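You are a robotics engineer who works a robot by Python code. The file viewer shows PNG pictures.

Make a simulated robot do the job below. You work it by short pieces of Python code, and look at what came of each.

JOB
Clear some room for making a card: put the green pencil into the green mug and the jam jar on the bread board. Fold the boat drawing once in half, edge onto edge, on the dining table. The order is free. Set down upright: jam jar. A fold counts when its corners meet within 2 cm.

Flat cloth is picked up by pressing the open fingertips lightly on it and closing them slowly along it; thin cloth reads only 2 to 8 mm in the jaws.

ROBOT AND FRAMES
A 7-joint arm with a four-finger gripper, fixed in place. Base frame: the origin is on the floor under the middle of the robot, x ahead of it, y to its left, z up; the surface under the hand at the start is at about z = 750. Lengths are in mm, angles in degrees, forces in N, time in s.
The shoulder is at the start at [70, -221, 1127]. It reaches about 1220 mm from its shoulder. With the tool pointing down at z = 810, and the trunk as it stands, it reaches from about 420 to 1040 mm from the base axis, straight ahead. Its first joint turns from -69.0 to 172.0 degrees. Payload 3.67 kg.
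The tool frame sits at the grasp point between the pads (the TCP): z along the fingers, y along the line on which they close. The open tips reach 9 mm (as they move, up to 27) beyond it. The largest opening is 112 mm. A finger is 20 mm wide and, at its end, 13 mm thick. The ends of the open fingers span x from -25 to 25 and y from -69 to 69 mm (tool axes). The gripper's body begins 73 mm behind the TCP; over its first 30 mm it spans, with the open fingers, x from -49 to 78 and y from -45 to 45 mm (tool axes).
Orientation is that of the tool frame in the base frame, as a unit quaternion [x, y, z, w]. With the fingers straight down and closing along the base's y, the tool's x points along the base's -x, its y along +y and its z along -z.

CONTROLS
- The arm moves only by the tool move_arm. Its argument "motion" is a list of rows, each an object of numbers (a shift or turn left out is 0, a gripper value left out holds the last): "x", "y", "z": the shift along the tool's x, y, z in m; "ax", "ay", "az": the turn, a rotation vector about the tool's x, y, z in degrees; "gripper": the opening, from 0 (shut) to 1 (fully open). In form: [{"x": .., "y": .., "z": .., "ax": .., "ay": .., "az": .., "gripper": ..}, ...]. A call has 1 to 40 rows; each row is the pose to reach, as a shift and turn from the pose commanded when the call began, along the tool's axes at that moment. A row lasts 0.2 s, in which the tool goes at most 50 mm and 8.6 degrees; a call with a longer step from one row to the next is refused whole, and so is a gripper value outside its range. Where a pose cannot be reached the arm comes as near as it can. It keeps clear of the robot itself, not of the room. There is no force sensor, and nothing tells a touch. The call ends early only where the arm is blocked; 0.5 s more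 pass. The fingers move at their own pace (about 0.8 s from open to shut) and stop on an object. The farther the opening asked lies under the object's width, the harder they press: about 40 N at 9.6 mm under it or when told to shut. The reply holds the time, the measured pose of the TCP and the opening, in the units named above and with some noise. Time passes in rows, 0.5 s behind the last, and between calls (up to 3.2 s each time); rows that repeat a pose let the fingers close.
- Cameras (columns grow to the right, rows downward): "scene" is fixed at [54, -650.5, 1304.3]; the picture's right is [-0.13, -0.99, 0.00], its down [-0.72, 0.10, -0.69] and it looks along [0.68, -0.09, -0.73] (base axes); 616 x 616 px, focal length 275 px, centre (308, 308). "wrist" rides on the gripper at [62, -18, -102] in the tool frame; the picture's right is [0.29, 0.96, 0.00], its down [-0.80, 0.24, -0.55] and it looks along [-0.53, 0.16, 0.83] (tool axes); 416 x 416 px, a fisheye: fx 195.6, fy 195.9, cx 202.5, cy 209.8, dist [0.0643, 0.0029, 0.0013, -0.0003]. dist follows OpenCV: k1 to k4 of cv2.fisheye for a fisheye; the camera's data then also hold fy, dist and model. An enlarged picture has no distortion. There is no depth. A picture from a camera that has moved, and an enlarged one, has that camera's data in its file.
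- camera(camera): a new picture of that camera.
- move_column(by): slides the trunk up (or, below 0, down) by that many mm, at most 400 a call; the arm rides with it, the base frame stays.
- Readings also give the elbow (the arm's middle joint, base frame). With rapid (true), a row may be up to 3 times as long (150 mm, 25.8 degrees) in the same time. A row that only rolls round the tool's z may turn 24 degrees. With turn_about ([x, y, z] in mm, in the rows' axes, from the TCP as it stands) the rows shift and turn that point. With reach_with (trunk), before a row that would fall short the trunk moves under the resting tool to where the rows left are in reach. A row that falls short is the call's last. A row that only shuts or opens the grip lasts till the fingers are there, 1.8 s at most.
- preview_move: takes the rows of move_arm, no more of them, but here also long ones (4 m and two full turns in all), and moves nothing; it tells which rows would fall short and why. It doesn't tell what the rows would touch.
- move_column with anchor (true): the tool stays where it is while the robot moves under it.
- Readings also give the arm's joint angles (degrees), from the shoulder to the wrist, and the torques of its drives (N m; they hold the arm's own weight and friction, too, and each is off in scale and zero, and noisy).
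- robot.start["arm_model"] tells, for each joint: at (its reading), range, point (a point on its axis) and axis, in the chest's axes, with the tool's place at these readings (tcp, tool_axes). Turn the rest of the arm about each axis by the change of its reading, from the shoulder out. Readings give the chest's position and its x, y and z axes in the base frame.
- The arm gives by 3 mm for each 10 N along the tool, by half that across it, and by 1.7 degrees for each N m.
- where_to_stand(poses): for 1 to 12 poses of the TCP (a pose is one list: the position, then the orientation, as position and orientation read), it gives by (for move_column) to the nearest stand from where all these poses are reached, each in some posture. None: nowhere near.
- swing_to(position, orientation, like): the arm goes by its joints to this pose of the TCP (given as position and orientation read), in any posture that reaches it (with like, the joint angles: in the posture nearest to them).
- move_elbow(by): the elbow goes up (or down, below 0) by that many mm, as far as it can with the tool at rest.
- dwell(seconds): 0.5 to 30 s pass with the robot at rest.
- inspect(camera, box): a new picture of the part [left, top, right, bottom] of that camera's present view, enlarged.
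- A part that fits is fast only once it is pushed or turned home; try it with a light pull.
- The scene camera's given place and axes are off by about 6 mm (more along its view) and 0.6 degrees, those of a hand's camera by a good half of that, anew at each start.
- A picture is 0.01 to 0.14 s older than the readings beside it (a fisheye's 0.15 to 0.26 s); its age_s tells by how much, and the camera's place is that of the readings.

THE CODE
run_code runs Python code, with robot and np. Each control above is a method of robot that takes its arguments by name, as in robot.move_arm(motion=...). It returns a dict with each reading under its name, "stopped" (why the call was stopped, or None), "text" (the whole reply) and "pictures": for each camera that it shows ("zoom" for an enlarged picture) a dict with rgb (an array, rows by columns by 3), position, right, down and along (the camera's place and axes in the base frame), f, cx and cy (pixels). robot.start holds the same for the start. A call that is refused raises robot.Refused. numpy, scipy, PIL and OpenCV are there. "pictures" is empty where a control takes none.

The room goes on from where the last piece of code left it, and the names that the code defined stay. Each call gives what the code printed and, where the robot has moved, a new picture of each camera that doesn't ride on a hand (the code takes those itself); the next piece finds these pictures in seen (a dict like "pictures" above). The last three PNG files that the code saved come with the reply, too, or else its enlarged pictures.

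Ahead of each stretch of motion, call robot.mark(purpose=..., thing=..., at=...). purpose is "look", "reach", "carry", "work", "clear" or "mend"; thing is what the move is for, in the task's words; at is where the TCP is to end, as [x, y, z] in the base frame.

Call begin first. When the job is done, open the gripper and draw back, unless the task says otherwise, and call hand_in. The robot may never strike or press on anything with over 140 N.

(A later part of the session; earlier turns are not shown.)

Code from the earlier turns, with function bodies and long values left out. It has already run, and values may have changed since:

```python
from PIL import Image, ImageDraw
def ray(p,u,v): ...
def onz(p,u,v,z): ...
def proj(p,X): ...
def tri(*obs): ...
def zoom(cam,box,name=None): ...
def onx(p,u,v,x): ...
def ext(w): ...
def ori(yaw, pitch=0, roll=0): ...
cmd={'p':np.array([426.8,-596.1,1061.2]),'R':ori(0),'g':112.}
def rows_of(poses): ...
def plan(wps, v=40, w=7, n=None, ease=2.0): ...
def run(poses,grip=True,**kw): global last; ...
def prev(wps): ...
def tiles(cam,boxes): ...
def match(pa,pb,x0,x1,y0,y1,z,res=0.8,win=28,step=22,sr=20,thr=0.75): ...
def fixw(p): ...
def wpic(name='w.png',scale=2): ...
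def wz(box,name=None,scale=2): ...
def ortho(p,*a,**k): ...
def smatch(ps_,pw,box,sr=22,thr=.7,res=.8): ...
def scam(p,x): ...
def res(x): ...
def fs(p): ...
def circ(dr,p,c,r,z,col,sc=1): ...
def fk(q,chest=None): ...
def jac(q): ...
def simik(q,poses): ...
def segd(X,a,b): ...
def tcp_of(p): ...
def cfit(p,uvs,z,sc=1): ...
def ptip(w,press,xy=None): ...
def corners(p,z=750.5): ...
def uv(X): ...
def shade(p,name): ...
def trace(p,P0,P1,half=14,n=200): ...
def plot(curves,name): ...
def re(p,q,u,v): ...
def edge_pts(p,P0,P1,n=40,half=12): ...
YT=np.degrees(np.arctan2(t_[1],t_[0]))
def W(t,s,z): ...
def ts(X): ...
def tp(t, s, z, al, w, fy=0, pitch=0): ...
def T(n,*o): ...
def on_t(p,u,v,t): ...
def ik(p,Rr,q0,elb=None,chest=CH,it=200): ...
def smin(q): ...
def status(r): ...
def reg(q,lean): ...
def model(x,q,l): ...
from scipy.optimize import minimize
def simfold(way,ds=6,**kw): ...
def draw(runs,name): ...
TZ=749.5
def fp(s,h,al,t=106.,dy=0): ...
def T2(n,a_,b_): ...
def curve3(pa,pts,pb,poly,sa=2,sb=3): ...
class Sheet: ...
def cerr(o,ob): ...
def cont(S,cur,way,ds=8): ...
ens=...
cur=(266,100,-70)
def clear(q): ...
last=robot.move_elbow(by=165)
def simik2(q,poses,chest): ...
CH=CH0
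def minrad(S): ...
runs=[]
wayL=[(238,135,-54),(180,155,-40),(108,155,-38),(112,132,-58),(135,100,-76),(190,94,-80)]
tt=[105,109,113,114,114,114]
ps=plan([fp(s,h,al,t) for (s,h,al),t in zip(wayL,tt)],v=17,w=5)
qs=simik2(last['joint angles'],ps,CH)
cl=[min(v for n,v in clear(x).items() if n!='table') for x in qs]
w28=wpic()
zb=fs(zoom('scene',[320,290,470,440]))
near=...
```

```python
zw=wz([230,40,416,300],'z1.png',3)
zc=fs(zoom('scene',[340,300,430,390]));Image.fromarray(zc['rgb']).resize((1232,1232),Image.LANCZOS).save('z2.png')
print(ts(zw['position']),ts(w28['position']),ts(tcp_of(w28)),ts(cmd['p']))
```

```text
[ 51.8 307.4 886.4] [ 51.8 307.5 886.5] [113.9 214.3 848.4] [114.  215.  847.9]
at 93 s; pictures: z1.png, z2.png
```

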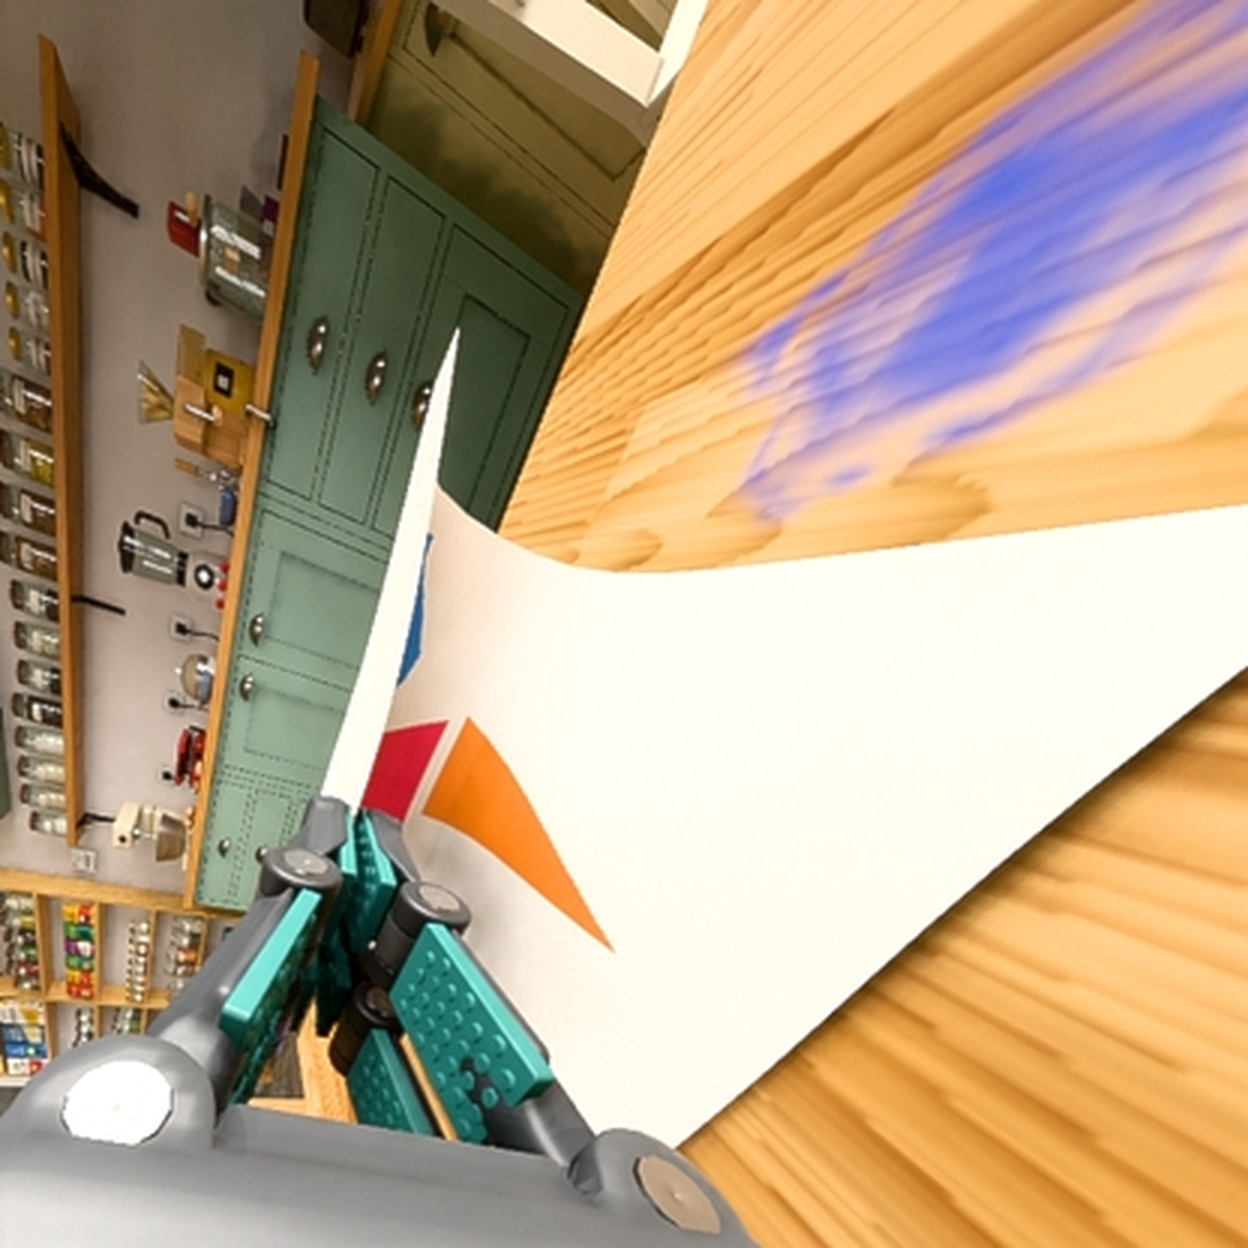

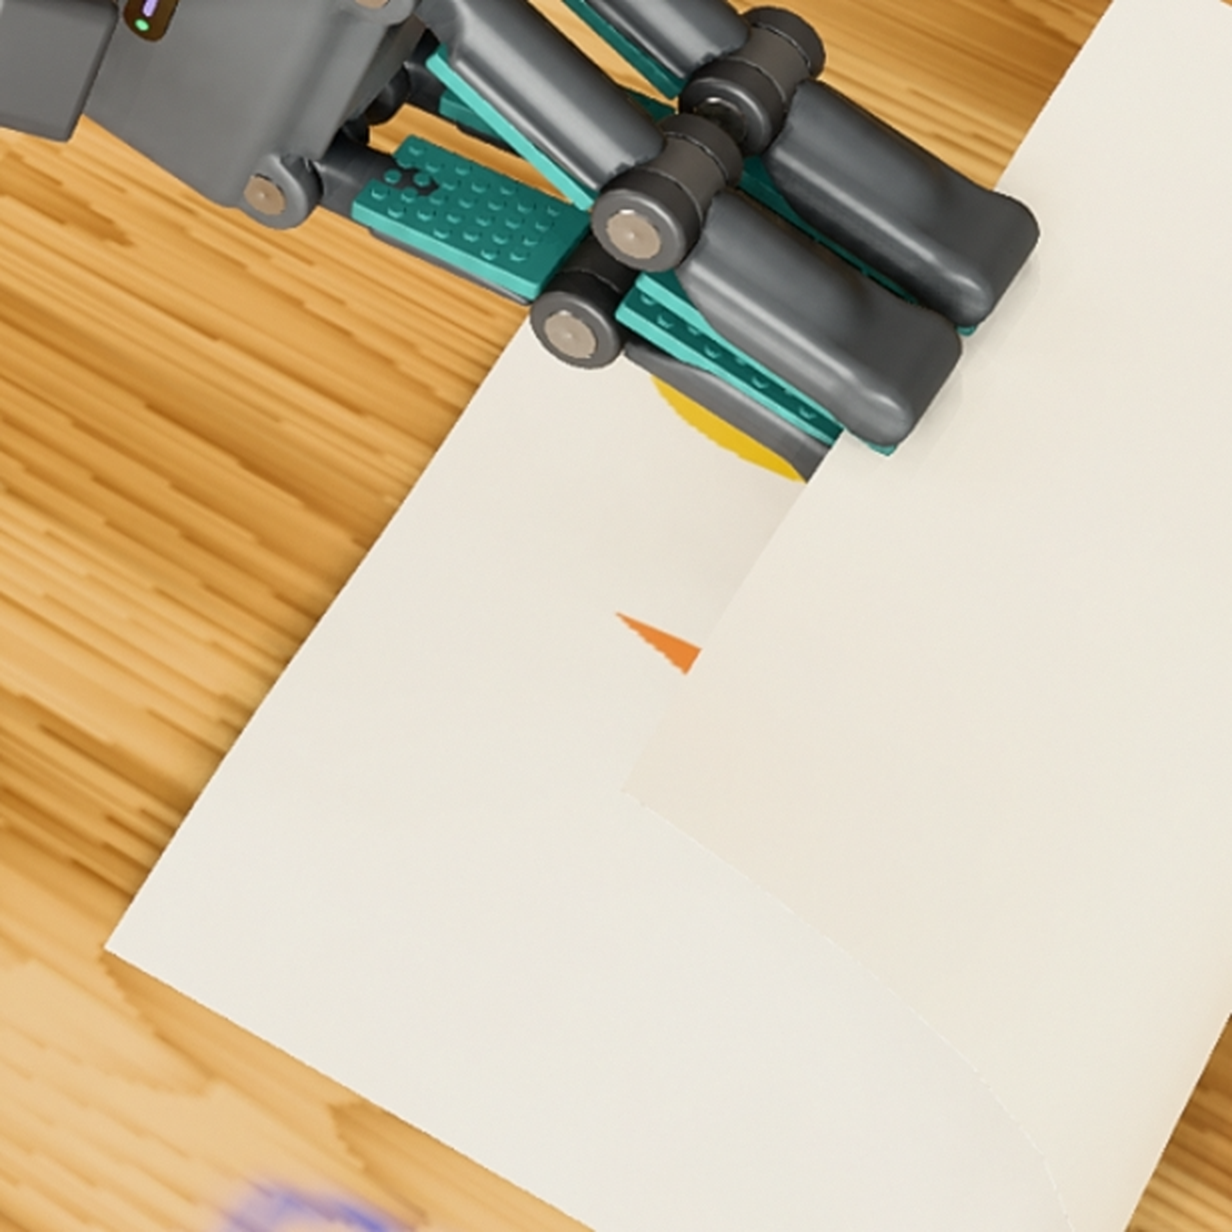

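```python
for X in curve3(zc,[(230,750),(370,545),(480,385)],zw,[(1248,668),(1050,825),(870,980),(680,1145)]): print(X)
print([ts(onz(zw,u/3,v/3,755)) for u,v in ((1248,668),(1050,825),(870,980),(680,1145))])
print([ts(onz(zc,u/2,v/2,755)) for u,v in ((104,947),(230,750),(370,545),(480,385))])
T('sail tip',(zc,615/2,612/2),(zw,614/3,952/3))
print([ts(onz(zw,u/3,v/3,751)) for u,v in ((1248,505),(1000,535),(800,560))])
```

```text
[ 37.2 263.5 758.8]
[ 90.6 266.4 758. ]
[131.3 268.6 759.7]
[array([ 19.1, 261.9, 755. ]), array([ 42.2, 262.3, 755. ]), array([ 75.2, 264.4, 755. ]), array([131.7, 268.3, 755. ])]
[array([ -6.3, 260.9, 755. ]), array([ 39.7, 264.4, 755. ]), array([ 92.9, 267.2, 755. ]), array([138. , 269.4, 755. ])]
sail tip [102.6 224.3 761.4] [0.8, 0.8]
[array([ -1.2, 245.5, 751. ]), array([ -0.1, 221.1, 751. ]), array([  1.6, 186.2, 751. ])]
at 93 s; pictures: none, as the robot has not moved
```

```python
X=W(102.6,224.3,761.4);print(proj(w28,X)*2,w28['age_s'],zw['age_s'])
w29=wpic();print(w29['age_s'])
print(proj(w28,W(37.2,263.5,758.8))*2,proj(w28,W(131,268.6,759.7))*2)
```

```text
[644.  442.6] 0.177 0.176
0.176
[847.6 344.5] [666.1 587. ]
at 93 s; pictures: w.png
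```

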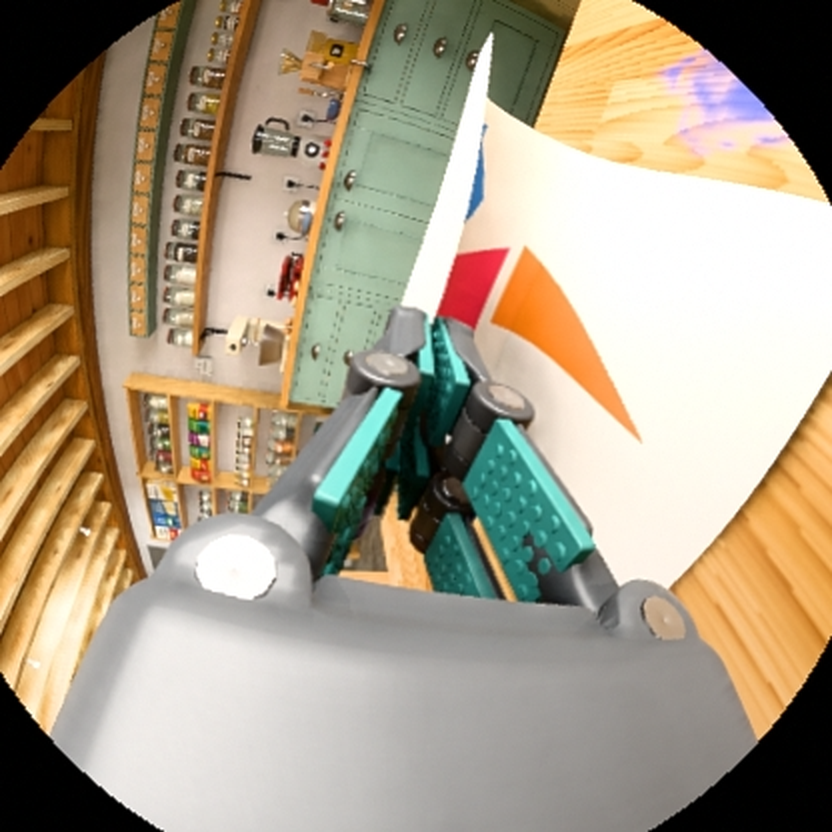

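```python
def need(H,al,off,Lg=85,kc=.6,n=20,L=284):
    # friction ratio needed to hold the far edge at off ahead of the tips (+: it wants to slide forward)
    h=L/n;B=Lg**3;k=np.full(n,B/h);k[0]*=2*kc;m=np.full(n,h);m[-1]/=2;t0=np.radians(al-90);K=B/4000
    a=np.clip(((np.arange(n)+.5)*h-((L-off)/2-55))/110,0,1);th=np.radians(-180+180*a)
    def f(th):
        x=h*np.cumsum(np.cos(th));y=H+h*np.cumsum(np.sin(th));d=np.diff(np.r_[t0,th]);pen=np.minimum(y,0)
        E=.5*(k*d*d).sum()+(m*y).sum()+.5*K*(pen**2).sum()+.5*K*(x[-1]-off)**2;gy=m+K*pen;gx=np.zeros(n);gx[-1]=K*(x[-1]-off)
        Gx=np.cumsum(gx[::-1])[::-1];Gy=np.cumsum(gy[::-1])[::-1];mo=k*d
        return E/B*100,(mo-np.r_[mo[1:],0]+h*(-np.sin(th)*Gx+np.cos(th)*Gy))/B*100
    th=minimize(f,th,jac=True,method='BFGS',options=dict(gtol=1e-6)).x
    x=h*np.cumsum(np.cos(th));y=H+h*np.cumsum(np.sin(th))
    return (x[-1]-off)/(-np.minimum(y,0).sum()),h/np.diff(th).max()
print('seen',need(100,-70,100),need(94,-80,72),need(94,-80,46))
for off in (70,40,10):
    print('offset',off)
    for al in (-55,-70,-85):
        print('  ',al,' '.join('H%d %+.2f r%d |'%((H,)+need(H,al,off)) for H in (120,95,80,65,50,35,20)))
```

```text
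seen (np.float64(0.1785191733584102), np.float64(38.26379812603171)) (np.float64(0.14275198597798563), np.float64(36.63472064226725)) (np.float64(0.13688266486387202), np.float64(36.43860685672457))
offset 70
   -55 H120 +0.23 r40 | H95 +0.16 r32 | H80 +0.11 r28 | H65 +0.04 r25 | H50 -0.01 r23 | H35 -0.09 r20 | H20 -0.18 r19 |
   -70 H120 +0.21 r44 | H95 +0.15 r35 | H80 +0.11 r30 | H65 +0.05 r27 | H50 -0.02 r24 | H35 -0.08 r21 | H20 -0.16 r20 |
   -85 H120 +0.17 r48 | H95 +0.13 r37 | H80 +0.09 r32 | H65 +0.05 r28 | H50 -0.02 r25 | H35 -0.08 r23 | H20 -0.15 r21 |
offset 40
   -55 H120 +0.21 r39 | H95 +0.14 r32 | H80 +0.09 r29 | H65 +0.03 r26 | H50 -0.04 r24 | H35 -0.10 r22 | H20 -0.17 r21 |
   -70 H120 +0.21 r42 | H95 +0.14 r35 | H80 +0.09 r31 | H65 +0.04 r28 | H50 -0.02 r25 | H35 -0.09 r23 | H20 -0.16 r22 |
   -85 H120 +0.19 r46 | H95 +0.13 r37 | H80 +0.09 r33 | H65 +0.04 r30 | H50 -0.01 r27 | H35 -0.08 r25 | H20 -0.15 r23 |
offset 10
   -55 H120 +0.20 r38 | H95 +0.12 r33 | H80 +0.07 r30 | H65 +0.03 r27 | H50 -0.04 r25 | H35 -0.10 r24 | H20 -0.16 r22 |
   -70 H120 +0.21 r41 | H95 +0.14 r35 | H80 +0.08 r32 | H65 +0.03 r29 | H50 -0.02 r27 | H35 -0.08 r25 | H20 -0.14 r23 |
   -85 H120 +0.20 r45 | H95 +0.13 r38 | H80 +0.09 r34 | H65 +0.04 r31 | H50 -0.01 r28 | H35 -0.06 r26 | H20 -0.12 r25 |
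at 93 s; pictures: none, as the robot has not moved
```

```python
wp=[fp(198,72,-76,113),fp(230,62,-72,111),fp(256,56,-68,109)]
ps=plan(wp,v=9,w=3)
qs=simik2(last['joint angles'],ps,CH)
cl=[min(clear(x).values()) for x in qs];print(len(ps),cl)
robot.mark(purpose='work',thing='boat drawing',at=ps[-1][0].tolist())
if min(cl)>30:
    run(ps);status(last);print(clear(np.array(last['joint angles'])))
w28=wpic(None)
zb=fs(zoom('scene',[320,290,470,440]));Image.fromarray(zb['rgb']).resize((1232,1232),Image.LANCZOS).save('z2.png')
w29=wpic()
```

```text
11 [57, 52, 47, 45, 44, 45, 45, 46, 47, 47, 48]
t 95.6 pos [468.1, -849.6, 814.7] err [ 0.6 -1.1 -0.3] [-0.3  0.3  0.3] open 1.8 stopped None
  q [89.0, 1.3, -64.8, 89.9, 5.2, -39.4, 13.7] tau [45.72, -2.17, -21.05, -0.64, -0.59, -0.27, -0.13] elbow [589.3, -264.3, 1099.5]
t 95.6 err [ 0.6 -1.1 -0.3] [-0.3  0.3  0.3] chest [0.7, -0.6, 1125.3] q [89.0, 1.3, -64.8, 89.9, 5.2, -39.4, 13.7]
{'mug': 57, 'handle': 93, 'pencil': 86, 'jar': 249, 'table': 48}
at 96 s; pictures: scene, z2.png, w.png
```

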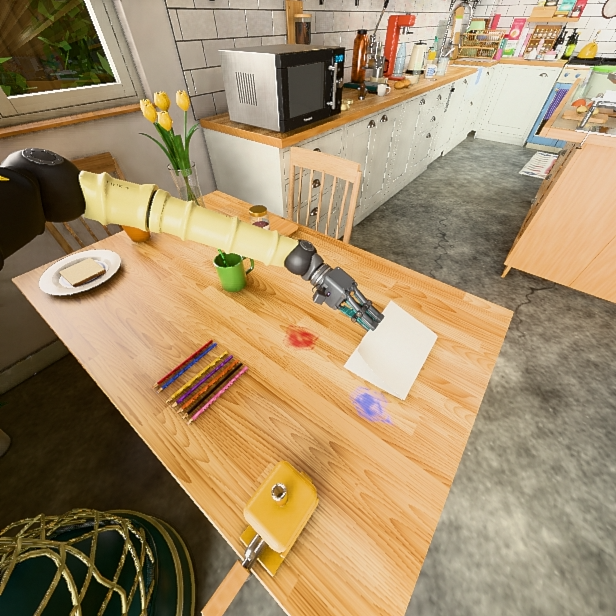

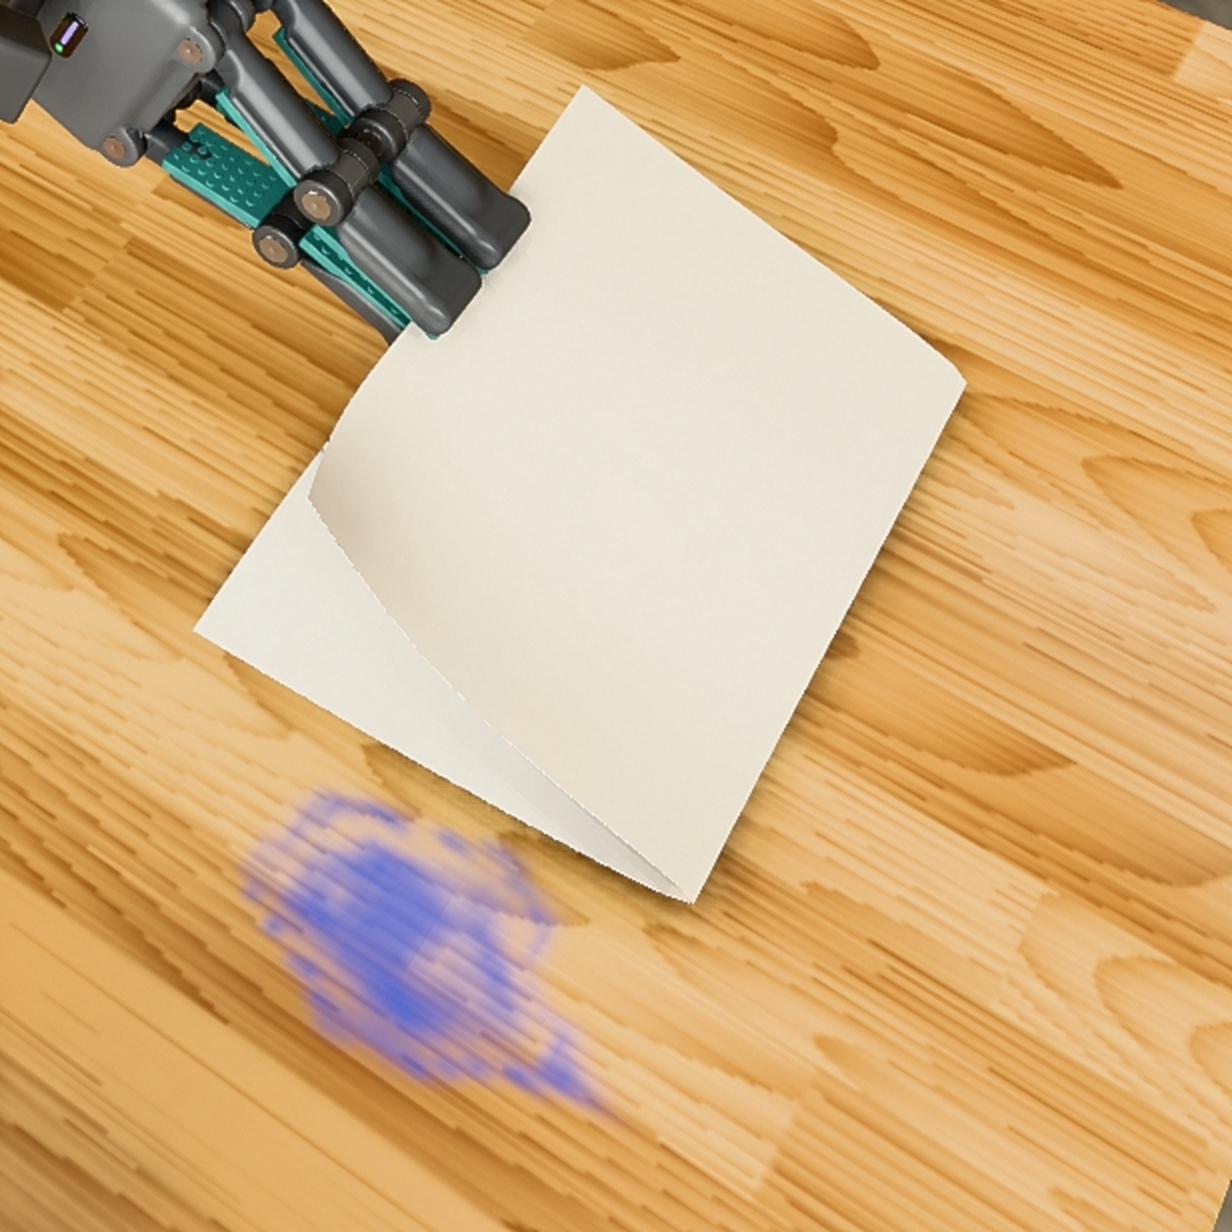

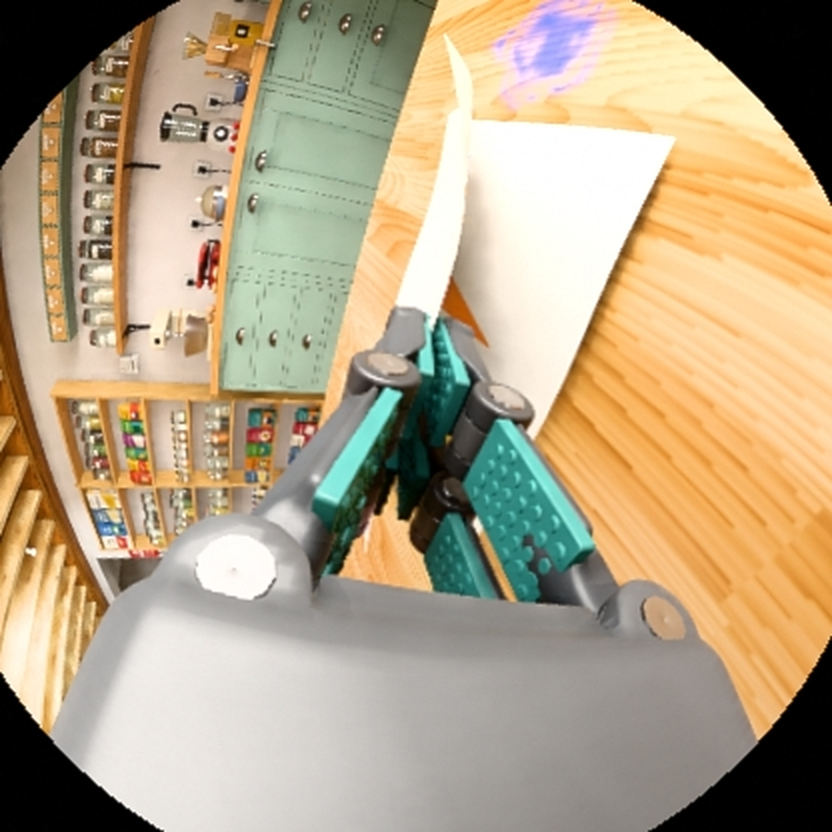

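```python
A_=T('A',(zb,192/2,629/2),(w29,676/2,137/2));C_=T('C',(zb,308/2,498/2),(w29,444/2,33/2))
for z in (751,756):
    K1=onz(zb,693/2,904/2,z);K2=onz(zb,967/2,382/2,z)
    print('crease',ts(K1),ts(K2),'len',np.linalg.norm(K1-K2),'A-K',np.linalg.norm(A_-K1),'C-K',np.linalg.norm(C_-K1))
print('D',[on_t(zb,583/2,85/2,t) for t in (198,204,210)])
print('AB',[ts(onz(w29,u/2,v/2,757)) for u,v in ((676,137),(625,245),(575,360),(538,436))])
print('tips',ts(tcp_of(w29)+cmd['R'].apply([0,0,25])))
zw=wz([190,5,350,230],'z1.png',3)
zk=fs(zoom('scene',[375,365,425,415],'z3.png'))
```

```text
A [ -4.2 272.2 752.2] [0.8, 0.8]
C [  1.6 250.3 829.1] [0.5, 0.5]
crease [  6.7 128.6 751. ] [213.6 133.4 751. ] len 207.0168056861337 A-K 144.0414229722127 C-K 144.72634517318747
crease [  3.7 128.6 756. ] [208.8 133.4 756. ] len 205.139956806101 A-K 143.87008822819257 C-K 141.99284132574644
D [array([198. , 267.5, 809.1]), array([204. , 269.1, 803.4]), array([210. , 270.7, 797.6])]
AB [array([ -1.7, 275.2, 757. ]), array([ 38. , 273.7, 757. ]), array([ 81.3, 276.5, 757. ]), array([114.5, 278.8, 757. ])]
tips [107.6 254.9 805.6]
at 96 s; pictures: z1.png, z3.png
```

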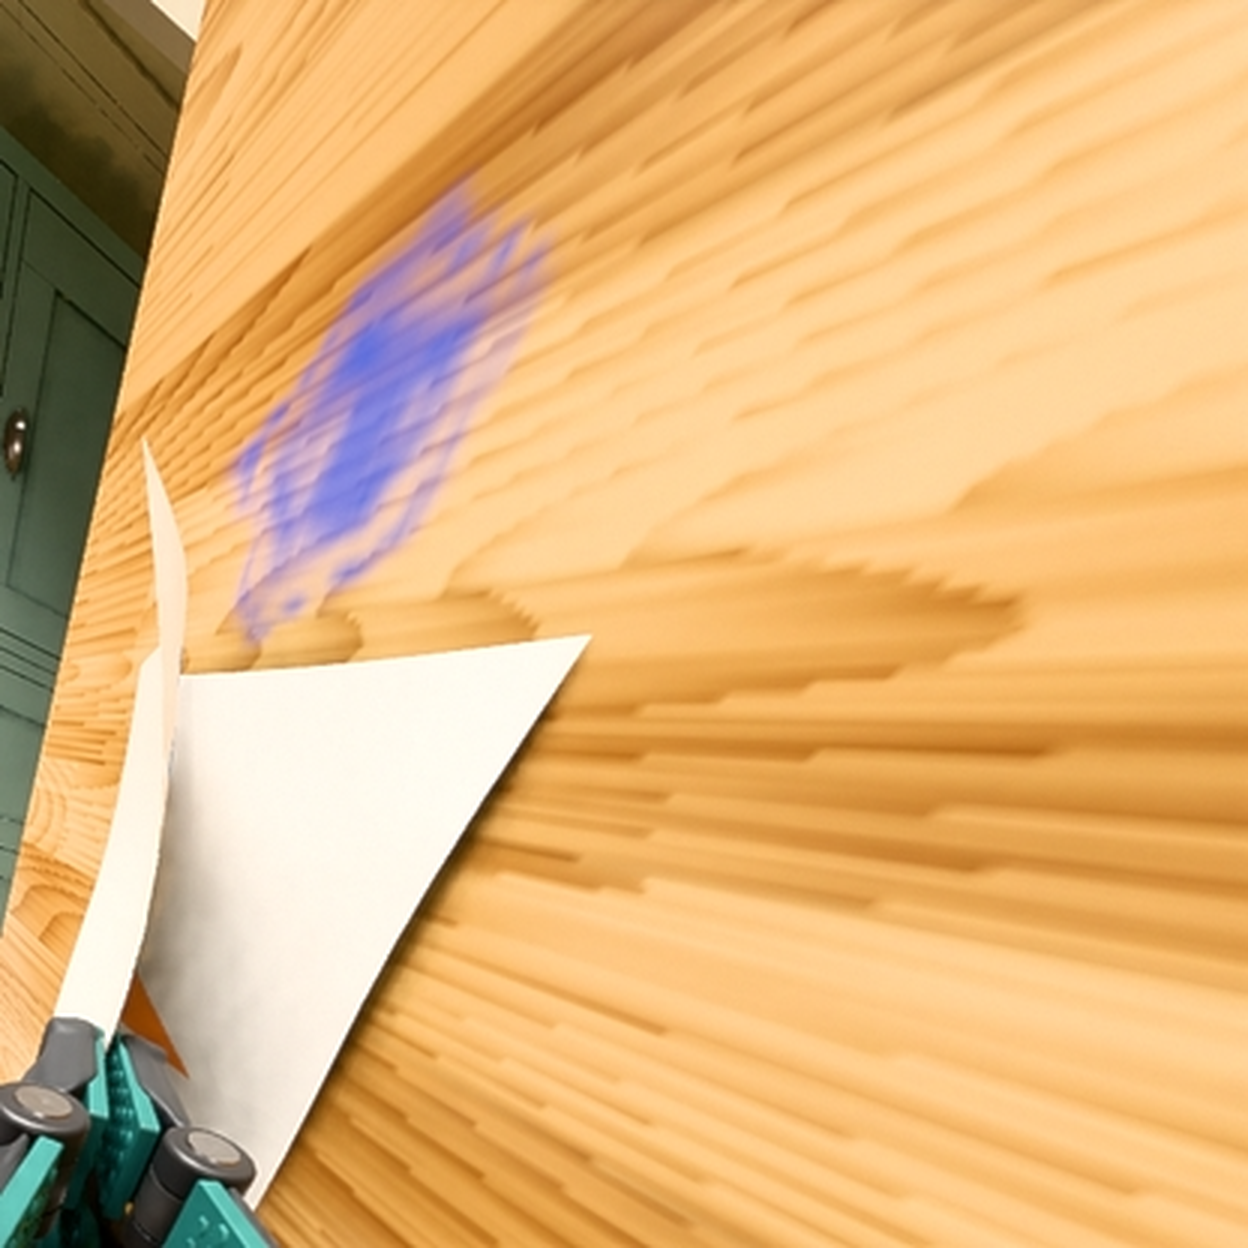

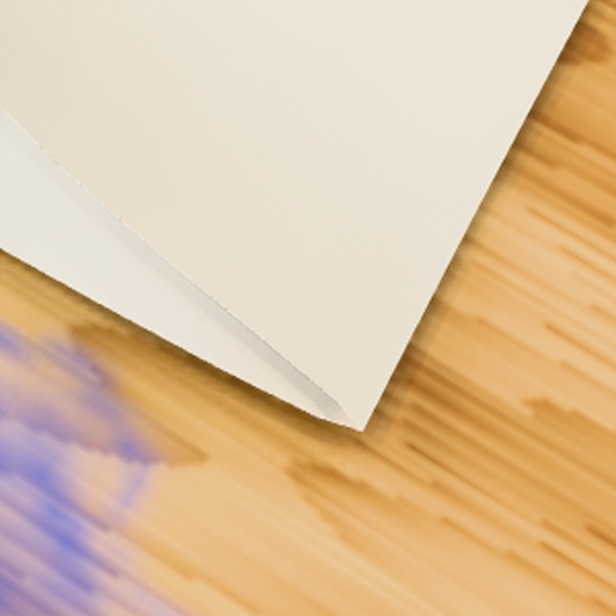

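```python
wp=[fp(262,36,-67,108),fp(265.5,18,-64,107.5)]
ps=plan(wp,v=9,w=3)
qs=simik2(last['joint angles'],ps,CH);print([min(clear(x).values()) for x in qs])
robot.mark(purpose='work',thing='boat drawing',at=ps[-1][0].tolist())
run(ps);status(last)
za=fs(zoom('scene',[320,290,470,440]));Image.fromarray(za['rgb']).resize((924,924),Image.LANCZOS).save('z1.png')
def fg(s,h,al,w,t=107.5): return tp(t,s,TZ+h,al,w,+1)
wp=[fg(266,18,-64,8),fg(267,18,-64,20)]
robot.mark(purpose='clear',thing='boat drawing',at=fg(300,34,-50,20)[0].tolist())
run(wp+[fg(275,20,-63,20),fg(288,24,-59,20),fg(299,32,-54,20),fg(303,38,-51,20)]);status(last)
w30=wpic(None)
zb=fs(zoom('scene',[320,290,470,440]));Image.fromarray(zb['rgb']).resize((1232,1232),Image.LANCZOS).save('z2.png')
w30=wpic()
```

```text
[46, 41, 35, 29, 23, 20, 18]
t 97.5 pos [473.1, -840.1, 779.4] err [0.4 1.1 0.8] [-0.4  0.2  0.1] open 2.5 stopped None
  q [89.2, 2.3, -61.8, 89.0, 6.7, -38.4, 14.0] tau [45.19, -2.79, -18.57, -0.47, 0.08, -0.13, -0.15] elbow [586.4, -273.6, 1103.8]
t 97.5 err [0.4 1.1 0.8] [-0.4  0.2  0.1] chest [0.4, -0.2, 1125.3] q [89.2, 2.3, -61.8, 89.0, 6.7, -38.4, 14.0]
t 99.3 pos [492.9, -821.0, 811.2] err [-0.4 -0.5 -0.9] [ 0.1 -0.1  0.1] open 19.2 stopped None
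  q [102.0, 4.9, -56.7, 92.6, 8.4, -36.1, 6.6] tau [46.22, -7.81, -18.89, -4.51, -0.51, 0.02, -0.05] elbow [578.7, -295.0, 1214.8]
t 99.3 err [-0.4 -0.5 -0.9] [ 0.1 -0.1  0.1] chest [0.6, -0.6, 1125.2] q [102.0, 4.9, -56.7, 92.6, 8.4, -36.1, 6.6]
at 99 s; pictures: scene, z1.png, z2.png, w.png
```

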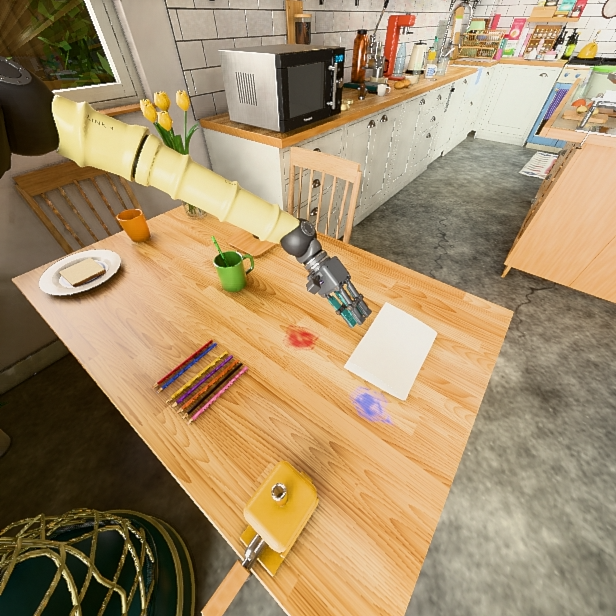

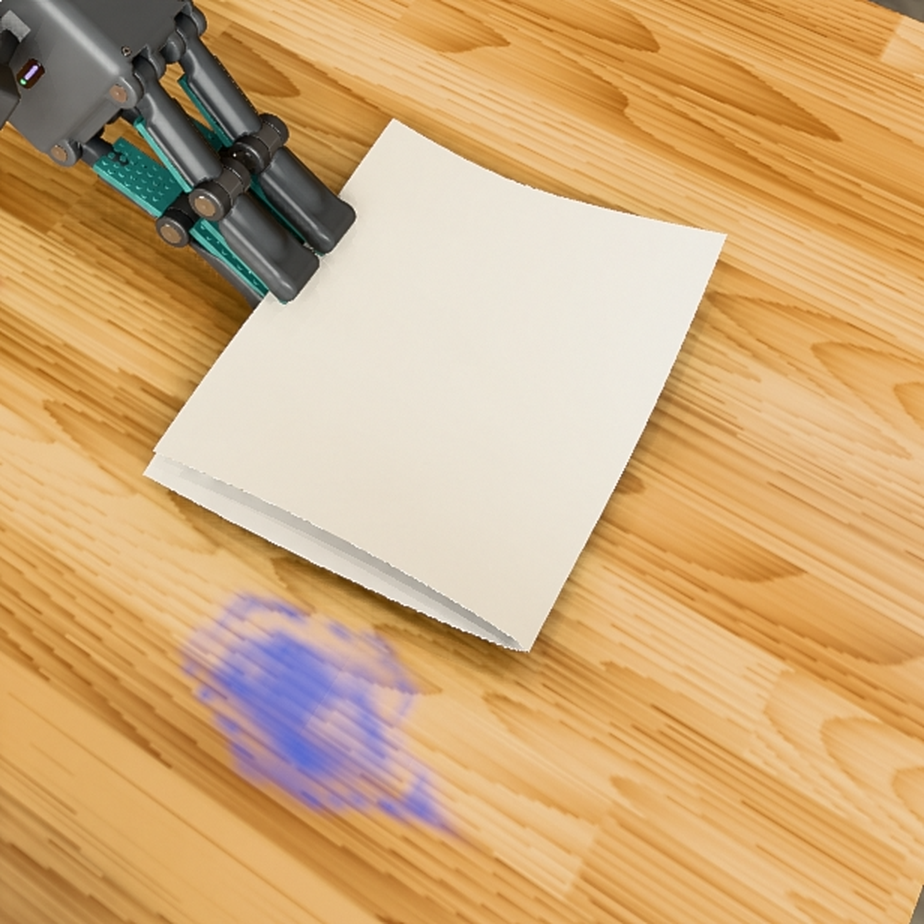

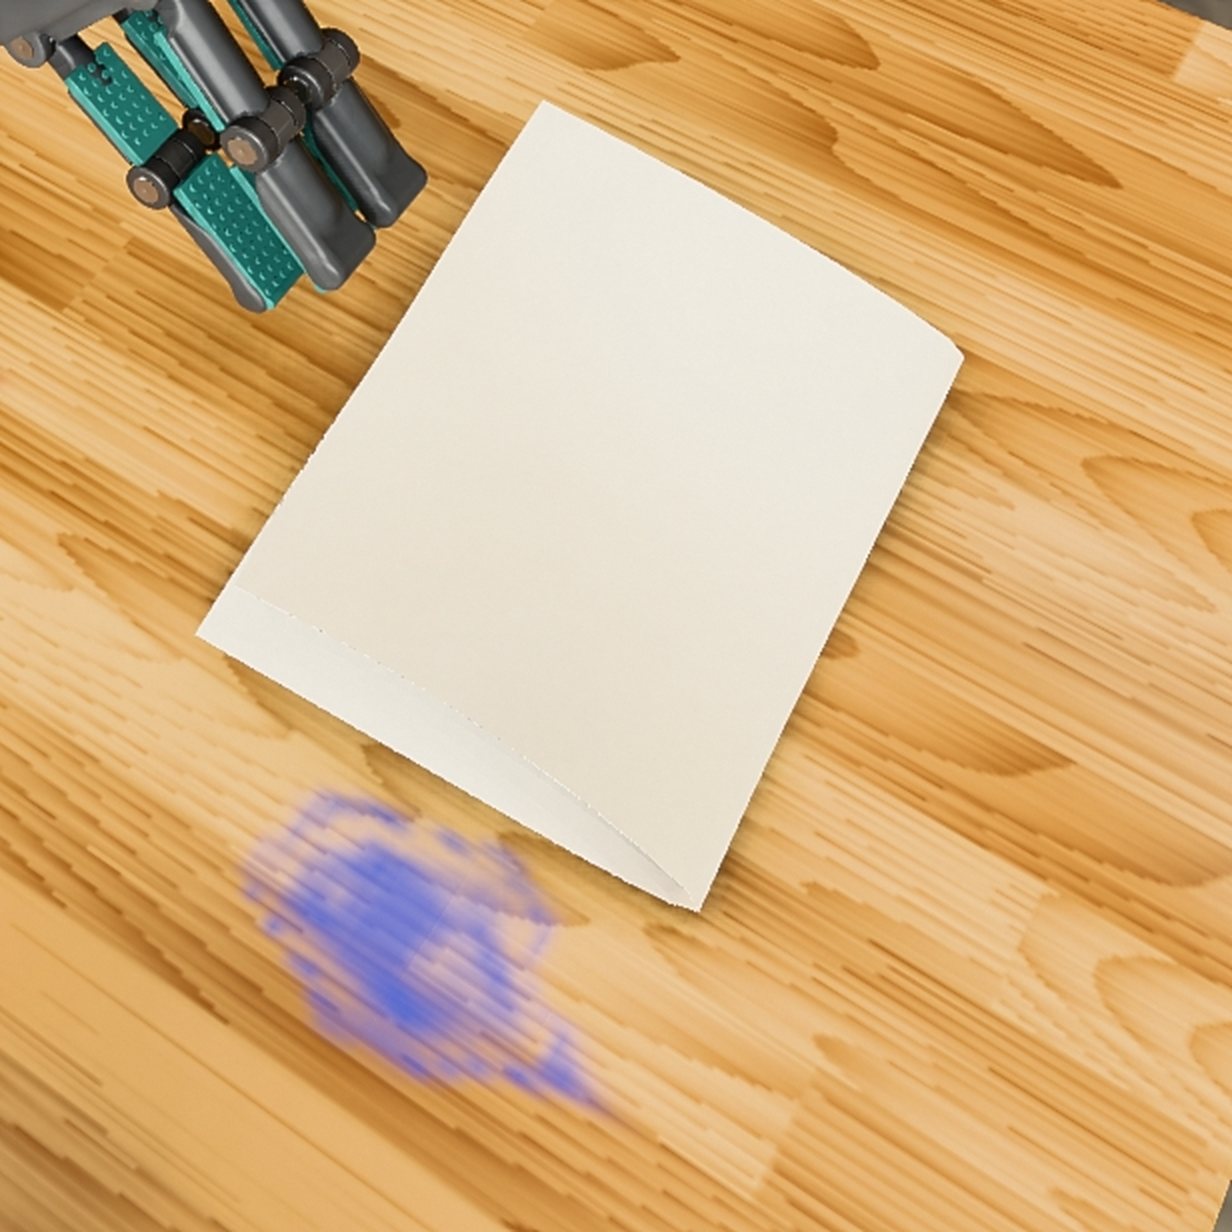

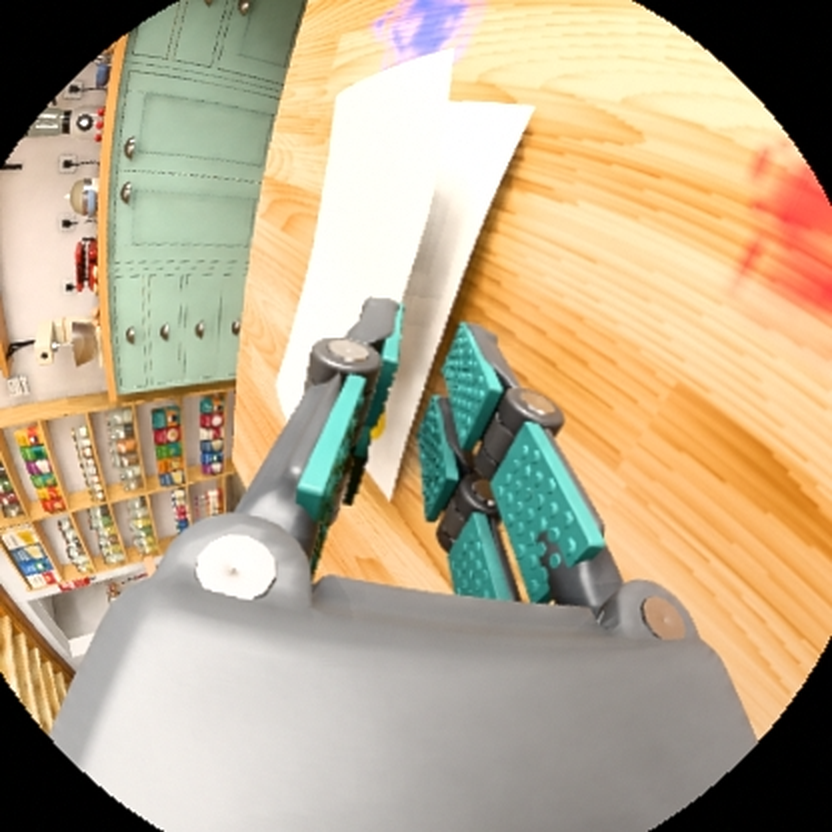

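```python
A_=T('A',(zb,195/2,634/2),(w30,535/2,105/2));C_=T('C',(zb,232/2,584/2),(w30,454/2,47/2));print('A-C',np.linalg.norm(A_-C_))
K1=T('K1',(zb,700/2,912/2),(w30,337/2,96/2));K2=T('K2',(zb,964/2,357/2),(w30,275/2,392/2))
print('B',ts(onz(w30,391/2,502/2,751)),'D',[on_t(zb,543/2,99/2,t) for t in (200,206)])
zw=wz([125,10,285,260],'z1.png',3)
```

```text
A [ -3.6 271.4 749.7] [0.8, 0.8]
C [ -8.1 261.4 790.9] [0.9, 0.9]
A-C 42.73340960682691
K1 [  1.1 126.2 759.7] [0.4, 0.4]
K2 [217.  138.3 764.3] [5.4, 5.4]
B [216.8 275.3 751. ] D [array([200. , 278.7, 794.3]), array([206. , 280.4, 788.4])]
at 99 s; pictures: z1.png
```

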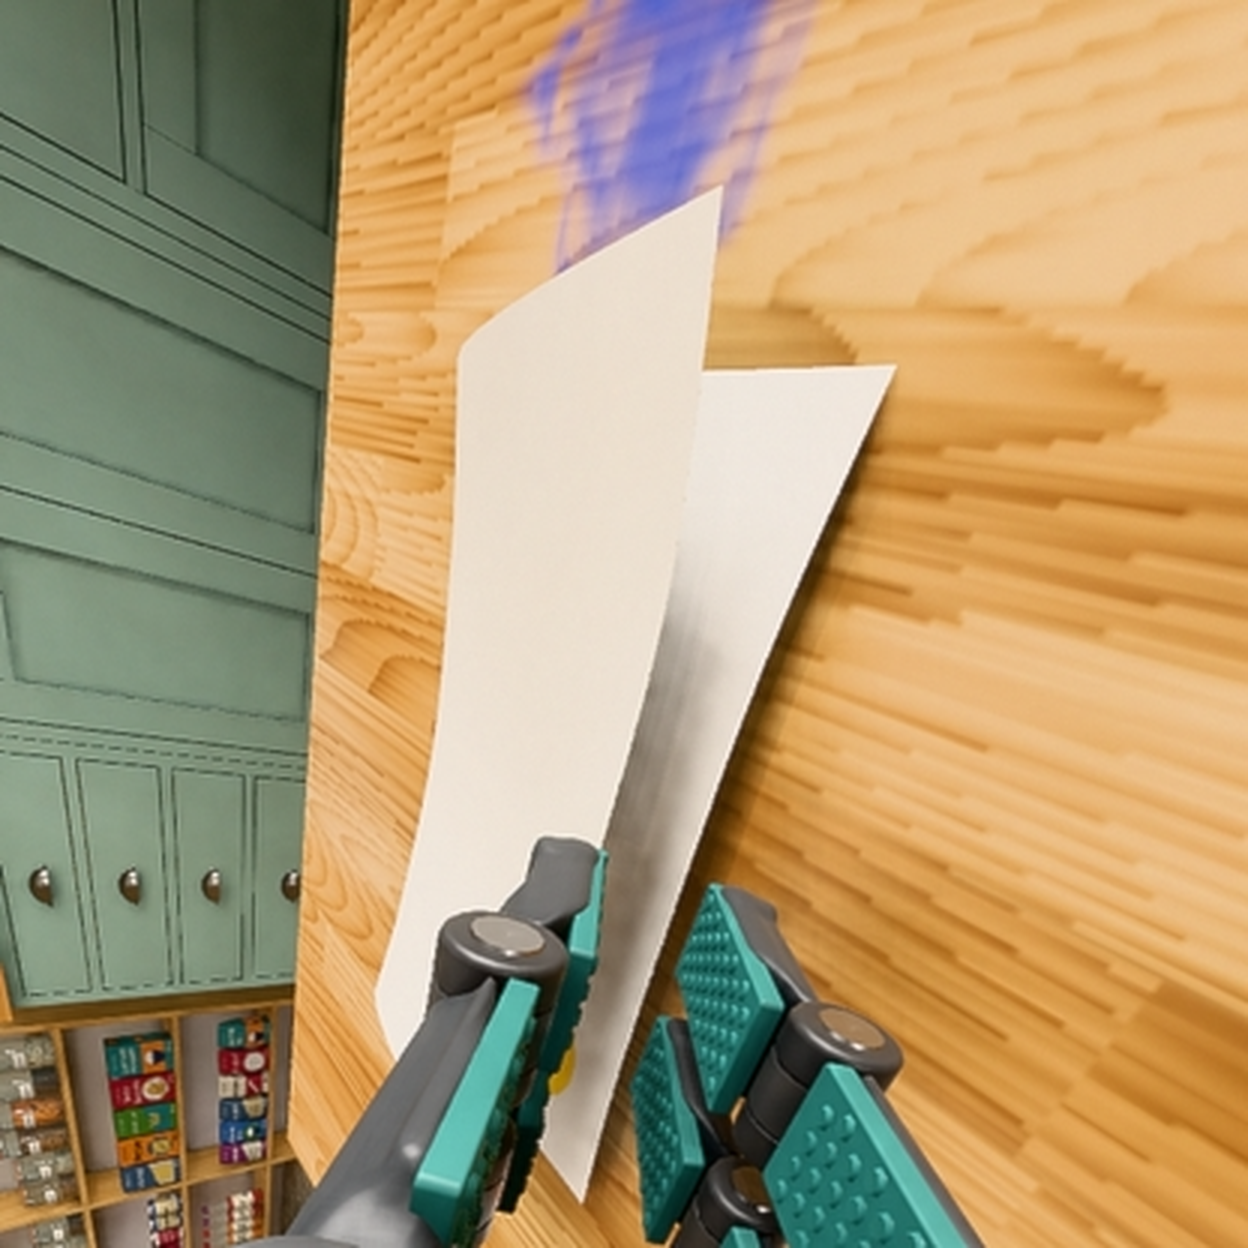

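```python
def pp_(t,h,ds=19,w=0):
    Rr=ori(YT+2);return (W(t,127+(t-1)*8/209+ds,750.2+h+ext(w)),Rr,w)
wp=[tp(107,300,TZ+68,-42,14),tp(107,235,TZ+78,-20,4),pp_(106,42,24),pp_(106,14)]
ps=plan(wp,v=26,w=7,ease=2)
robot.mark(purpose='work',thing='boat drawing',at=pp_(106,3)[0].tolist())
run(ps+[pp_(106,6),pp_(106,0),pp_(106,-4),pp_(106,-4)]);status(last)
print('tips z',last['position'][2]-ext(0))
w31=wpic(None)
zb=fs(zoom('scene',[320,290,470,440]));Image.fromarray(zb['rgb']).resize((1232,1232),Image.LANCZOS).save('z2.png')
w31=wpic()
```

```text
t 102.9 pos [373.8, -935.8, 776.7] err [-0.2  2.2  5.7] [-0.3 -0.  -0.2] open 0.2 stopped None
  q [144.4, 47.7, -52.5, 88.4, 8.9, -34.1, -30.0] tau [22.6, -39.25, -1.97, -10.4, 0.4, 0.33, -0.17] elbow [279.8, -626.0, 1382.5]
t 102.9 err [-0.2  2.2  5.7] [-0.3 -0.  -0.2] chest [0.3, -20.0, 1130.6] q [144.4, 47.7, -52.5, 88.4, 8.9, -34.1, -30.0]
tips z 751.8878266560438
at 104 s; pictures: scene, z2.png, w.png
```

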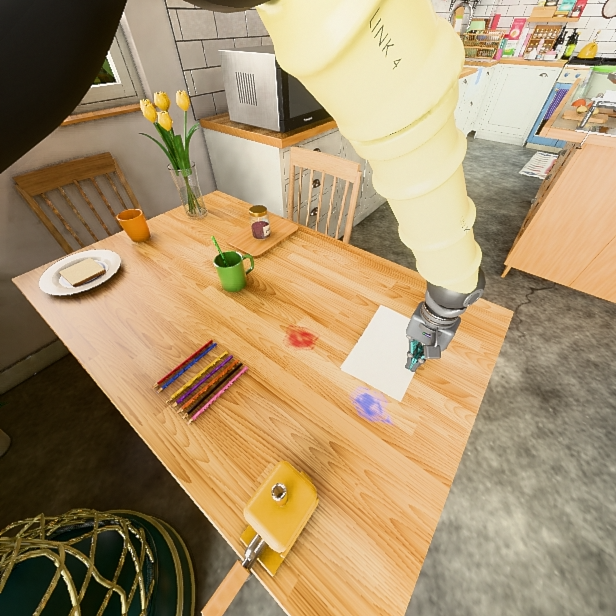

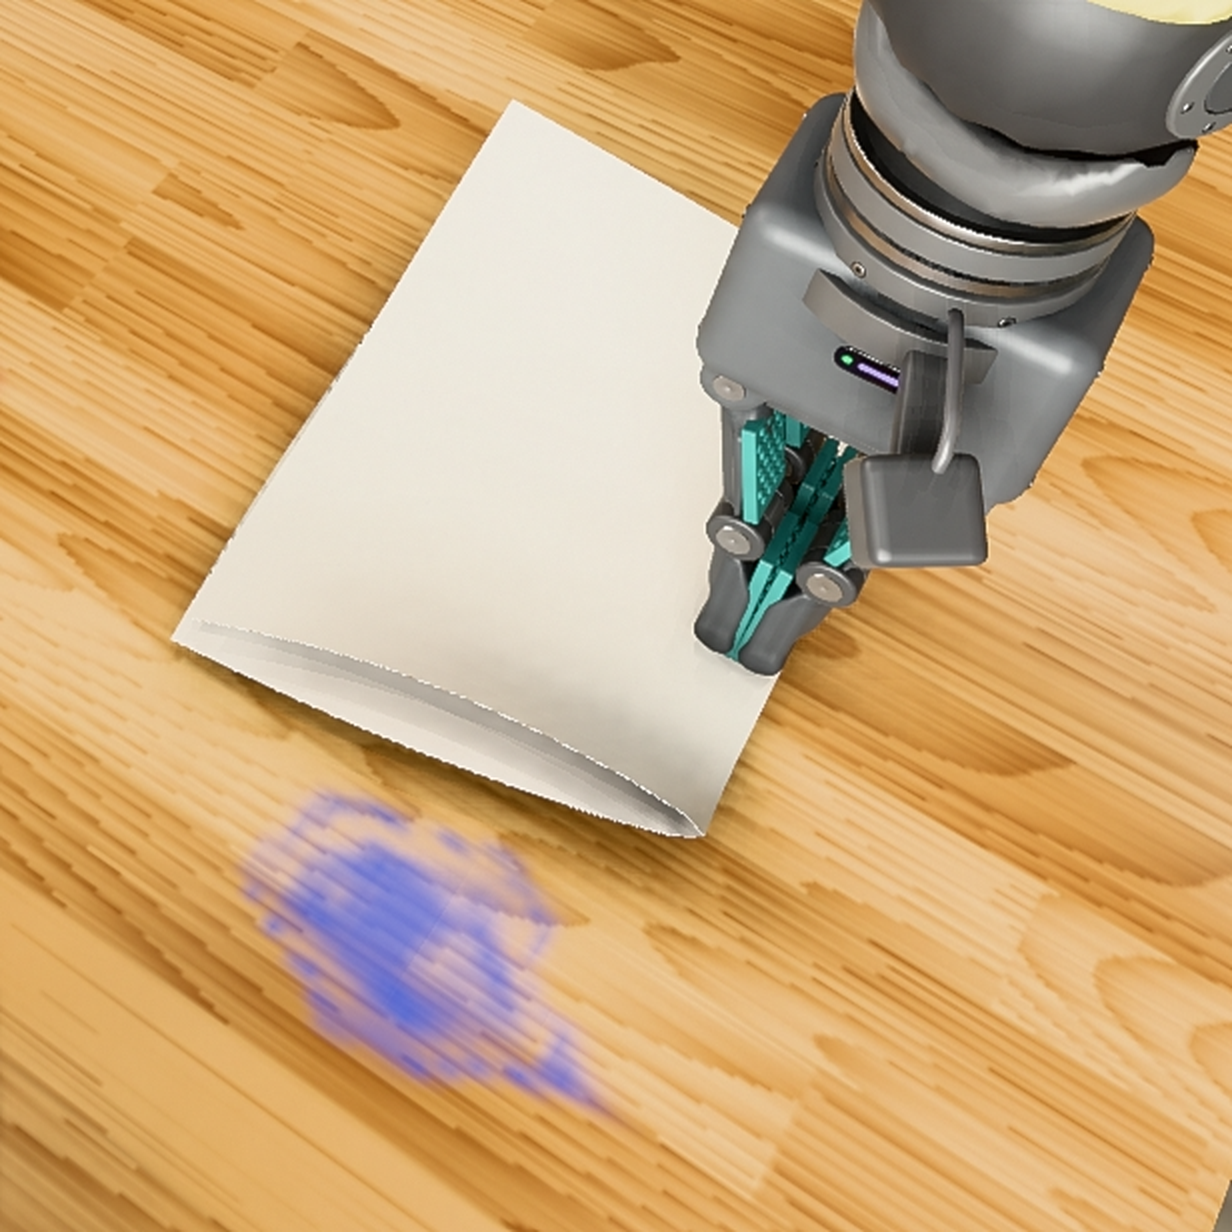

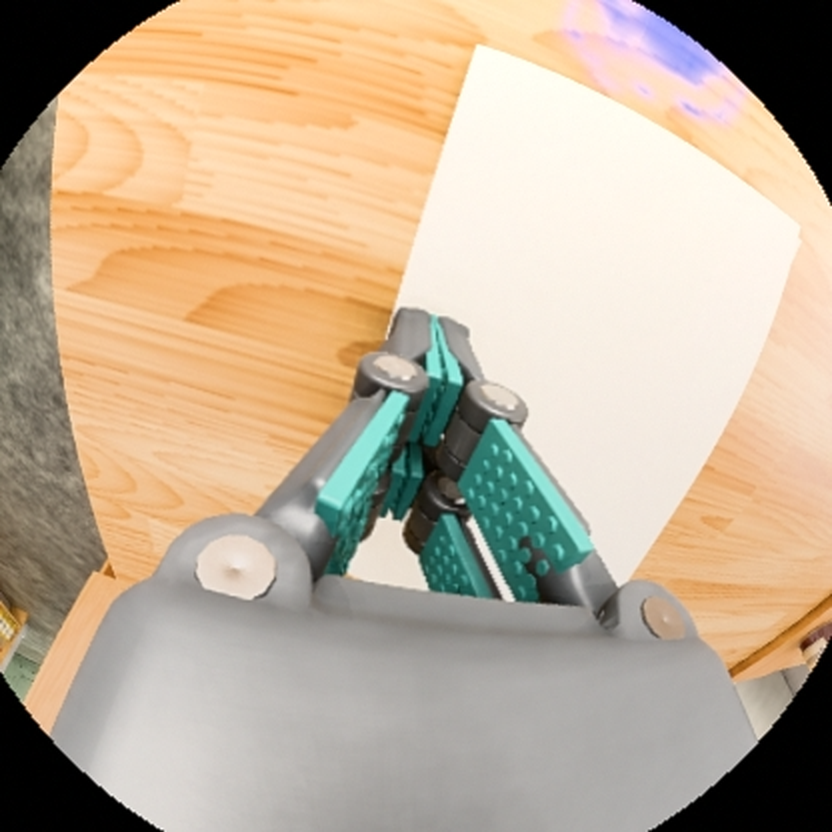

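```python
robot.mark(purpose='work',thing='boat drawing',at=pp_(32,3,26)[0].tolist())
run(plan([pp_(102,26,22),pp_(70,36,25),pp_(34,30,26)],v=22,ease=1.5));status(last)
w32=wpic(None)
zb=fs(zoom('scene',[320,290,470,440]));Image.fromarray(zb['rgb']).resize((1232,1232),Image.LANCZOS).save('z2.png')
w32=wpic()
```

```text
t 107.0 pos [324.0, -889.9, 799.6] err [-2.  -5.7 -5.4] [ 0.1 -0.   0.1] open 0.2 stopped None
  q [151.1, 45.7, -58.1, 97.0, 8.9, -30.9, -33.0] tau [19.86, -40.99, -2.35, -11.1, 0.45, 0.13, 0.0] elbow [253.0, -614.6, 1415.3]
t 107.0 err [-2.  -5.7 -5.4] [ 0.1 -0.   0.1] chest [-0.1, -7.0, 1129.7] q [151.1, 45.7, -58.1, 97.0, 8.9, -30.9, -33.0]
at 107 s; pictures: scene, z2.png, w.png
```

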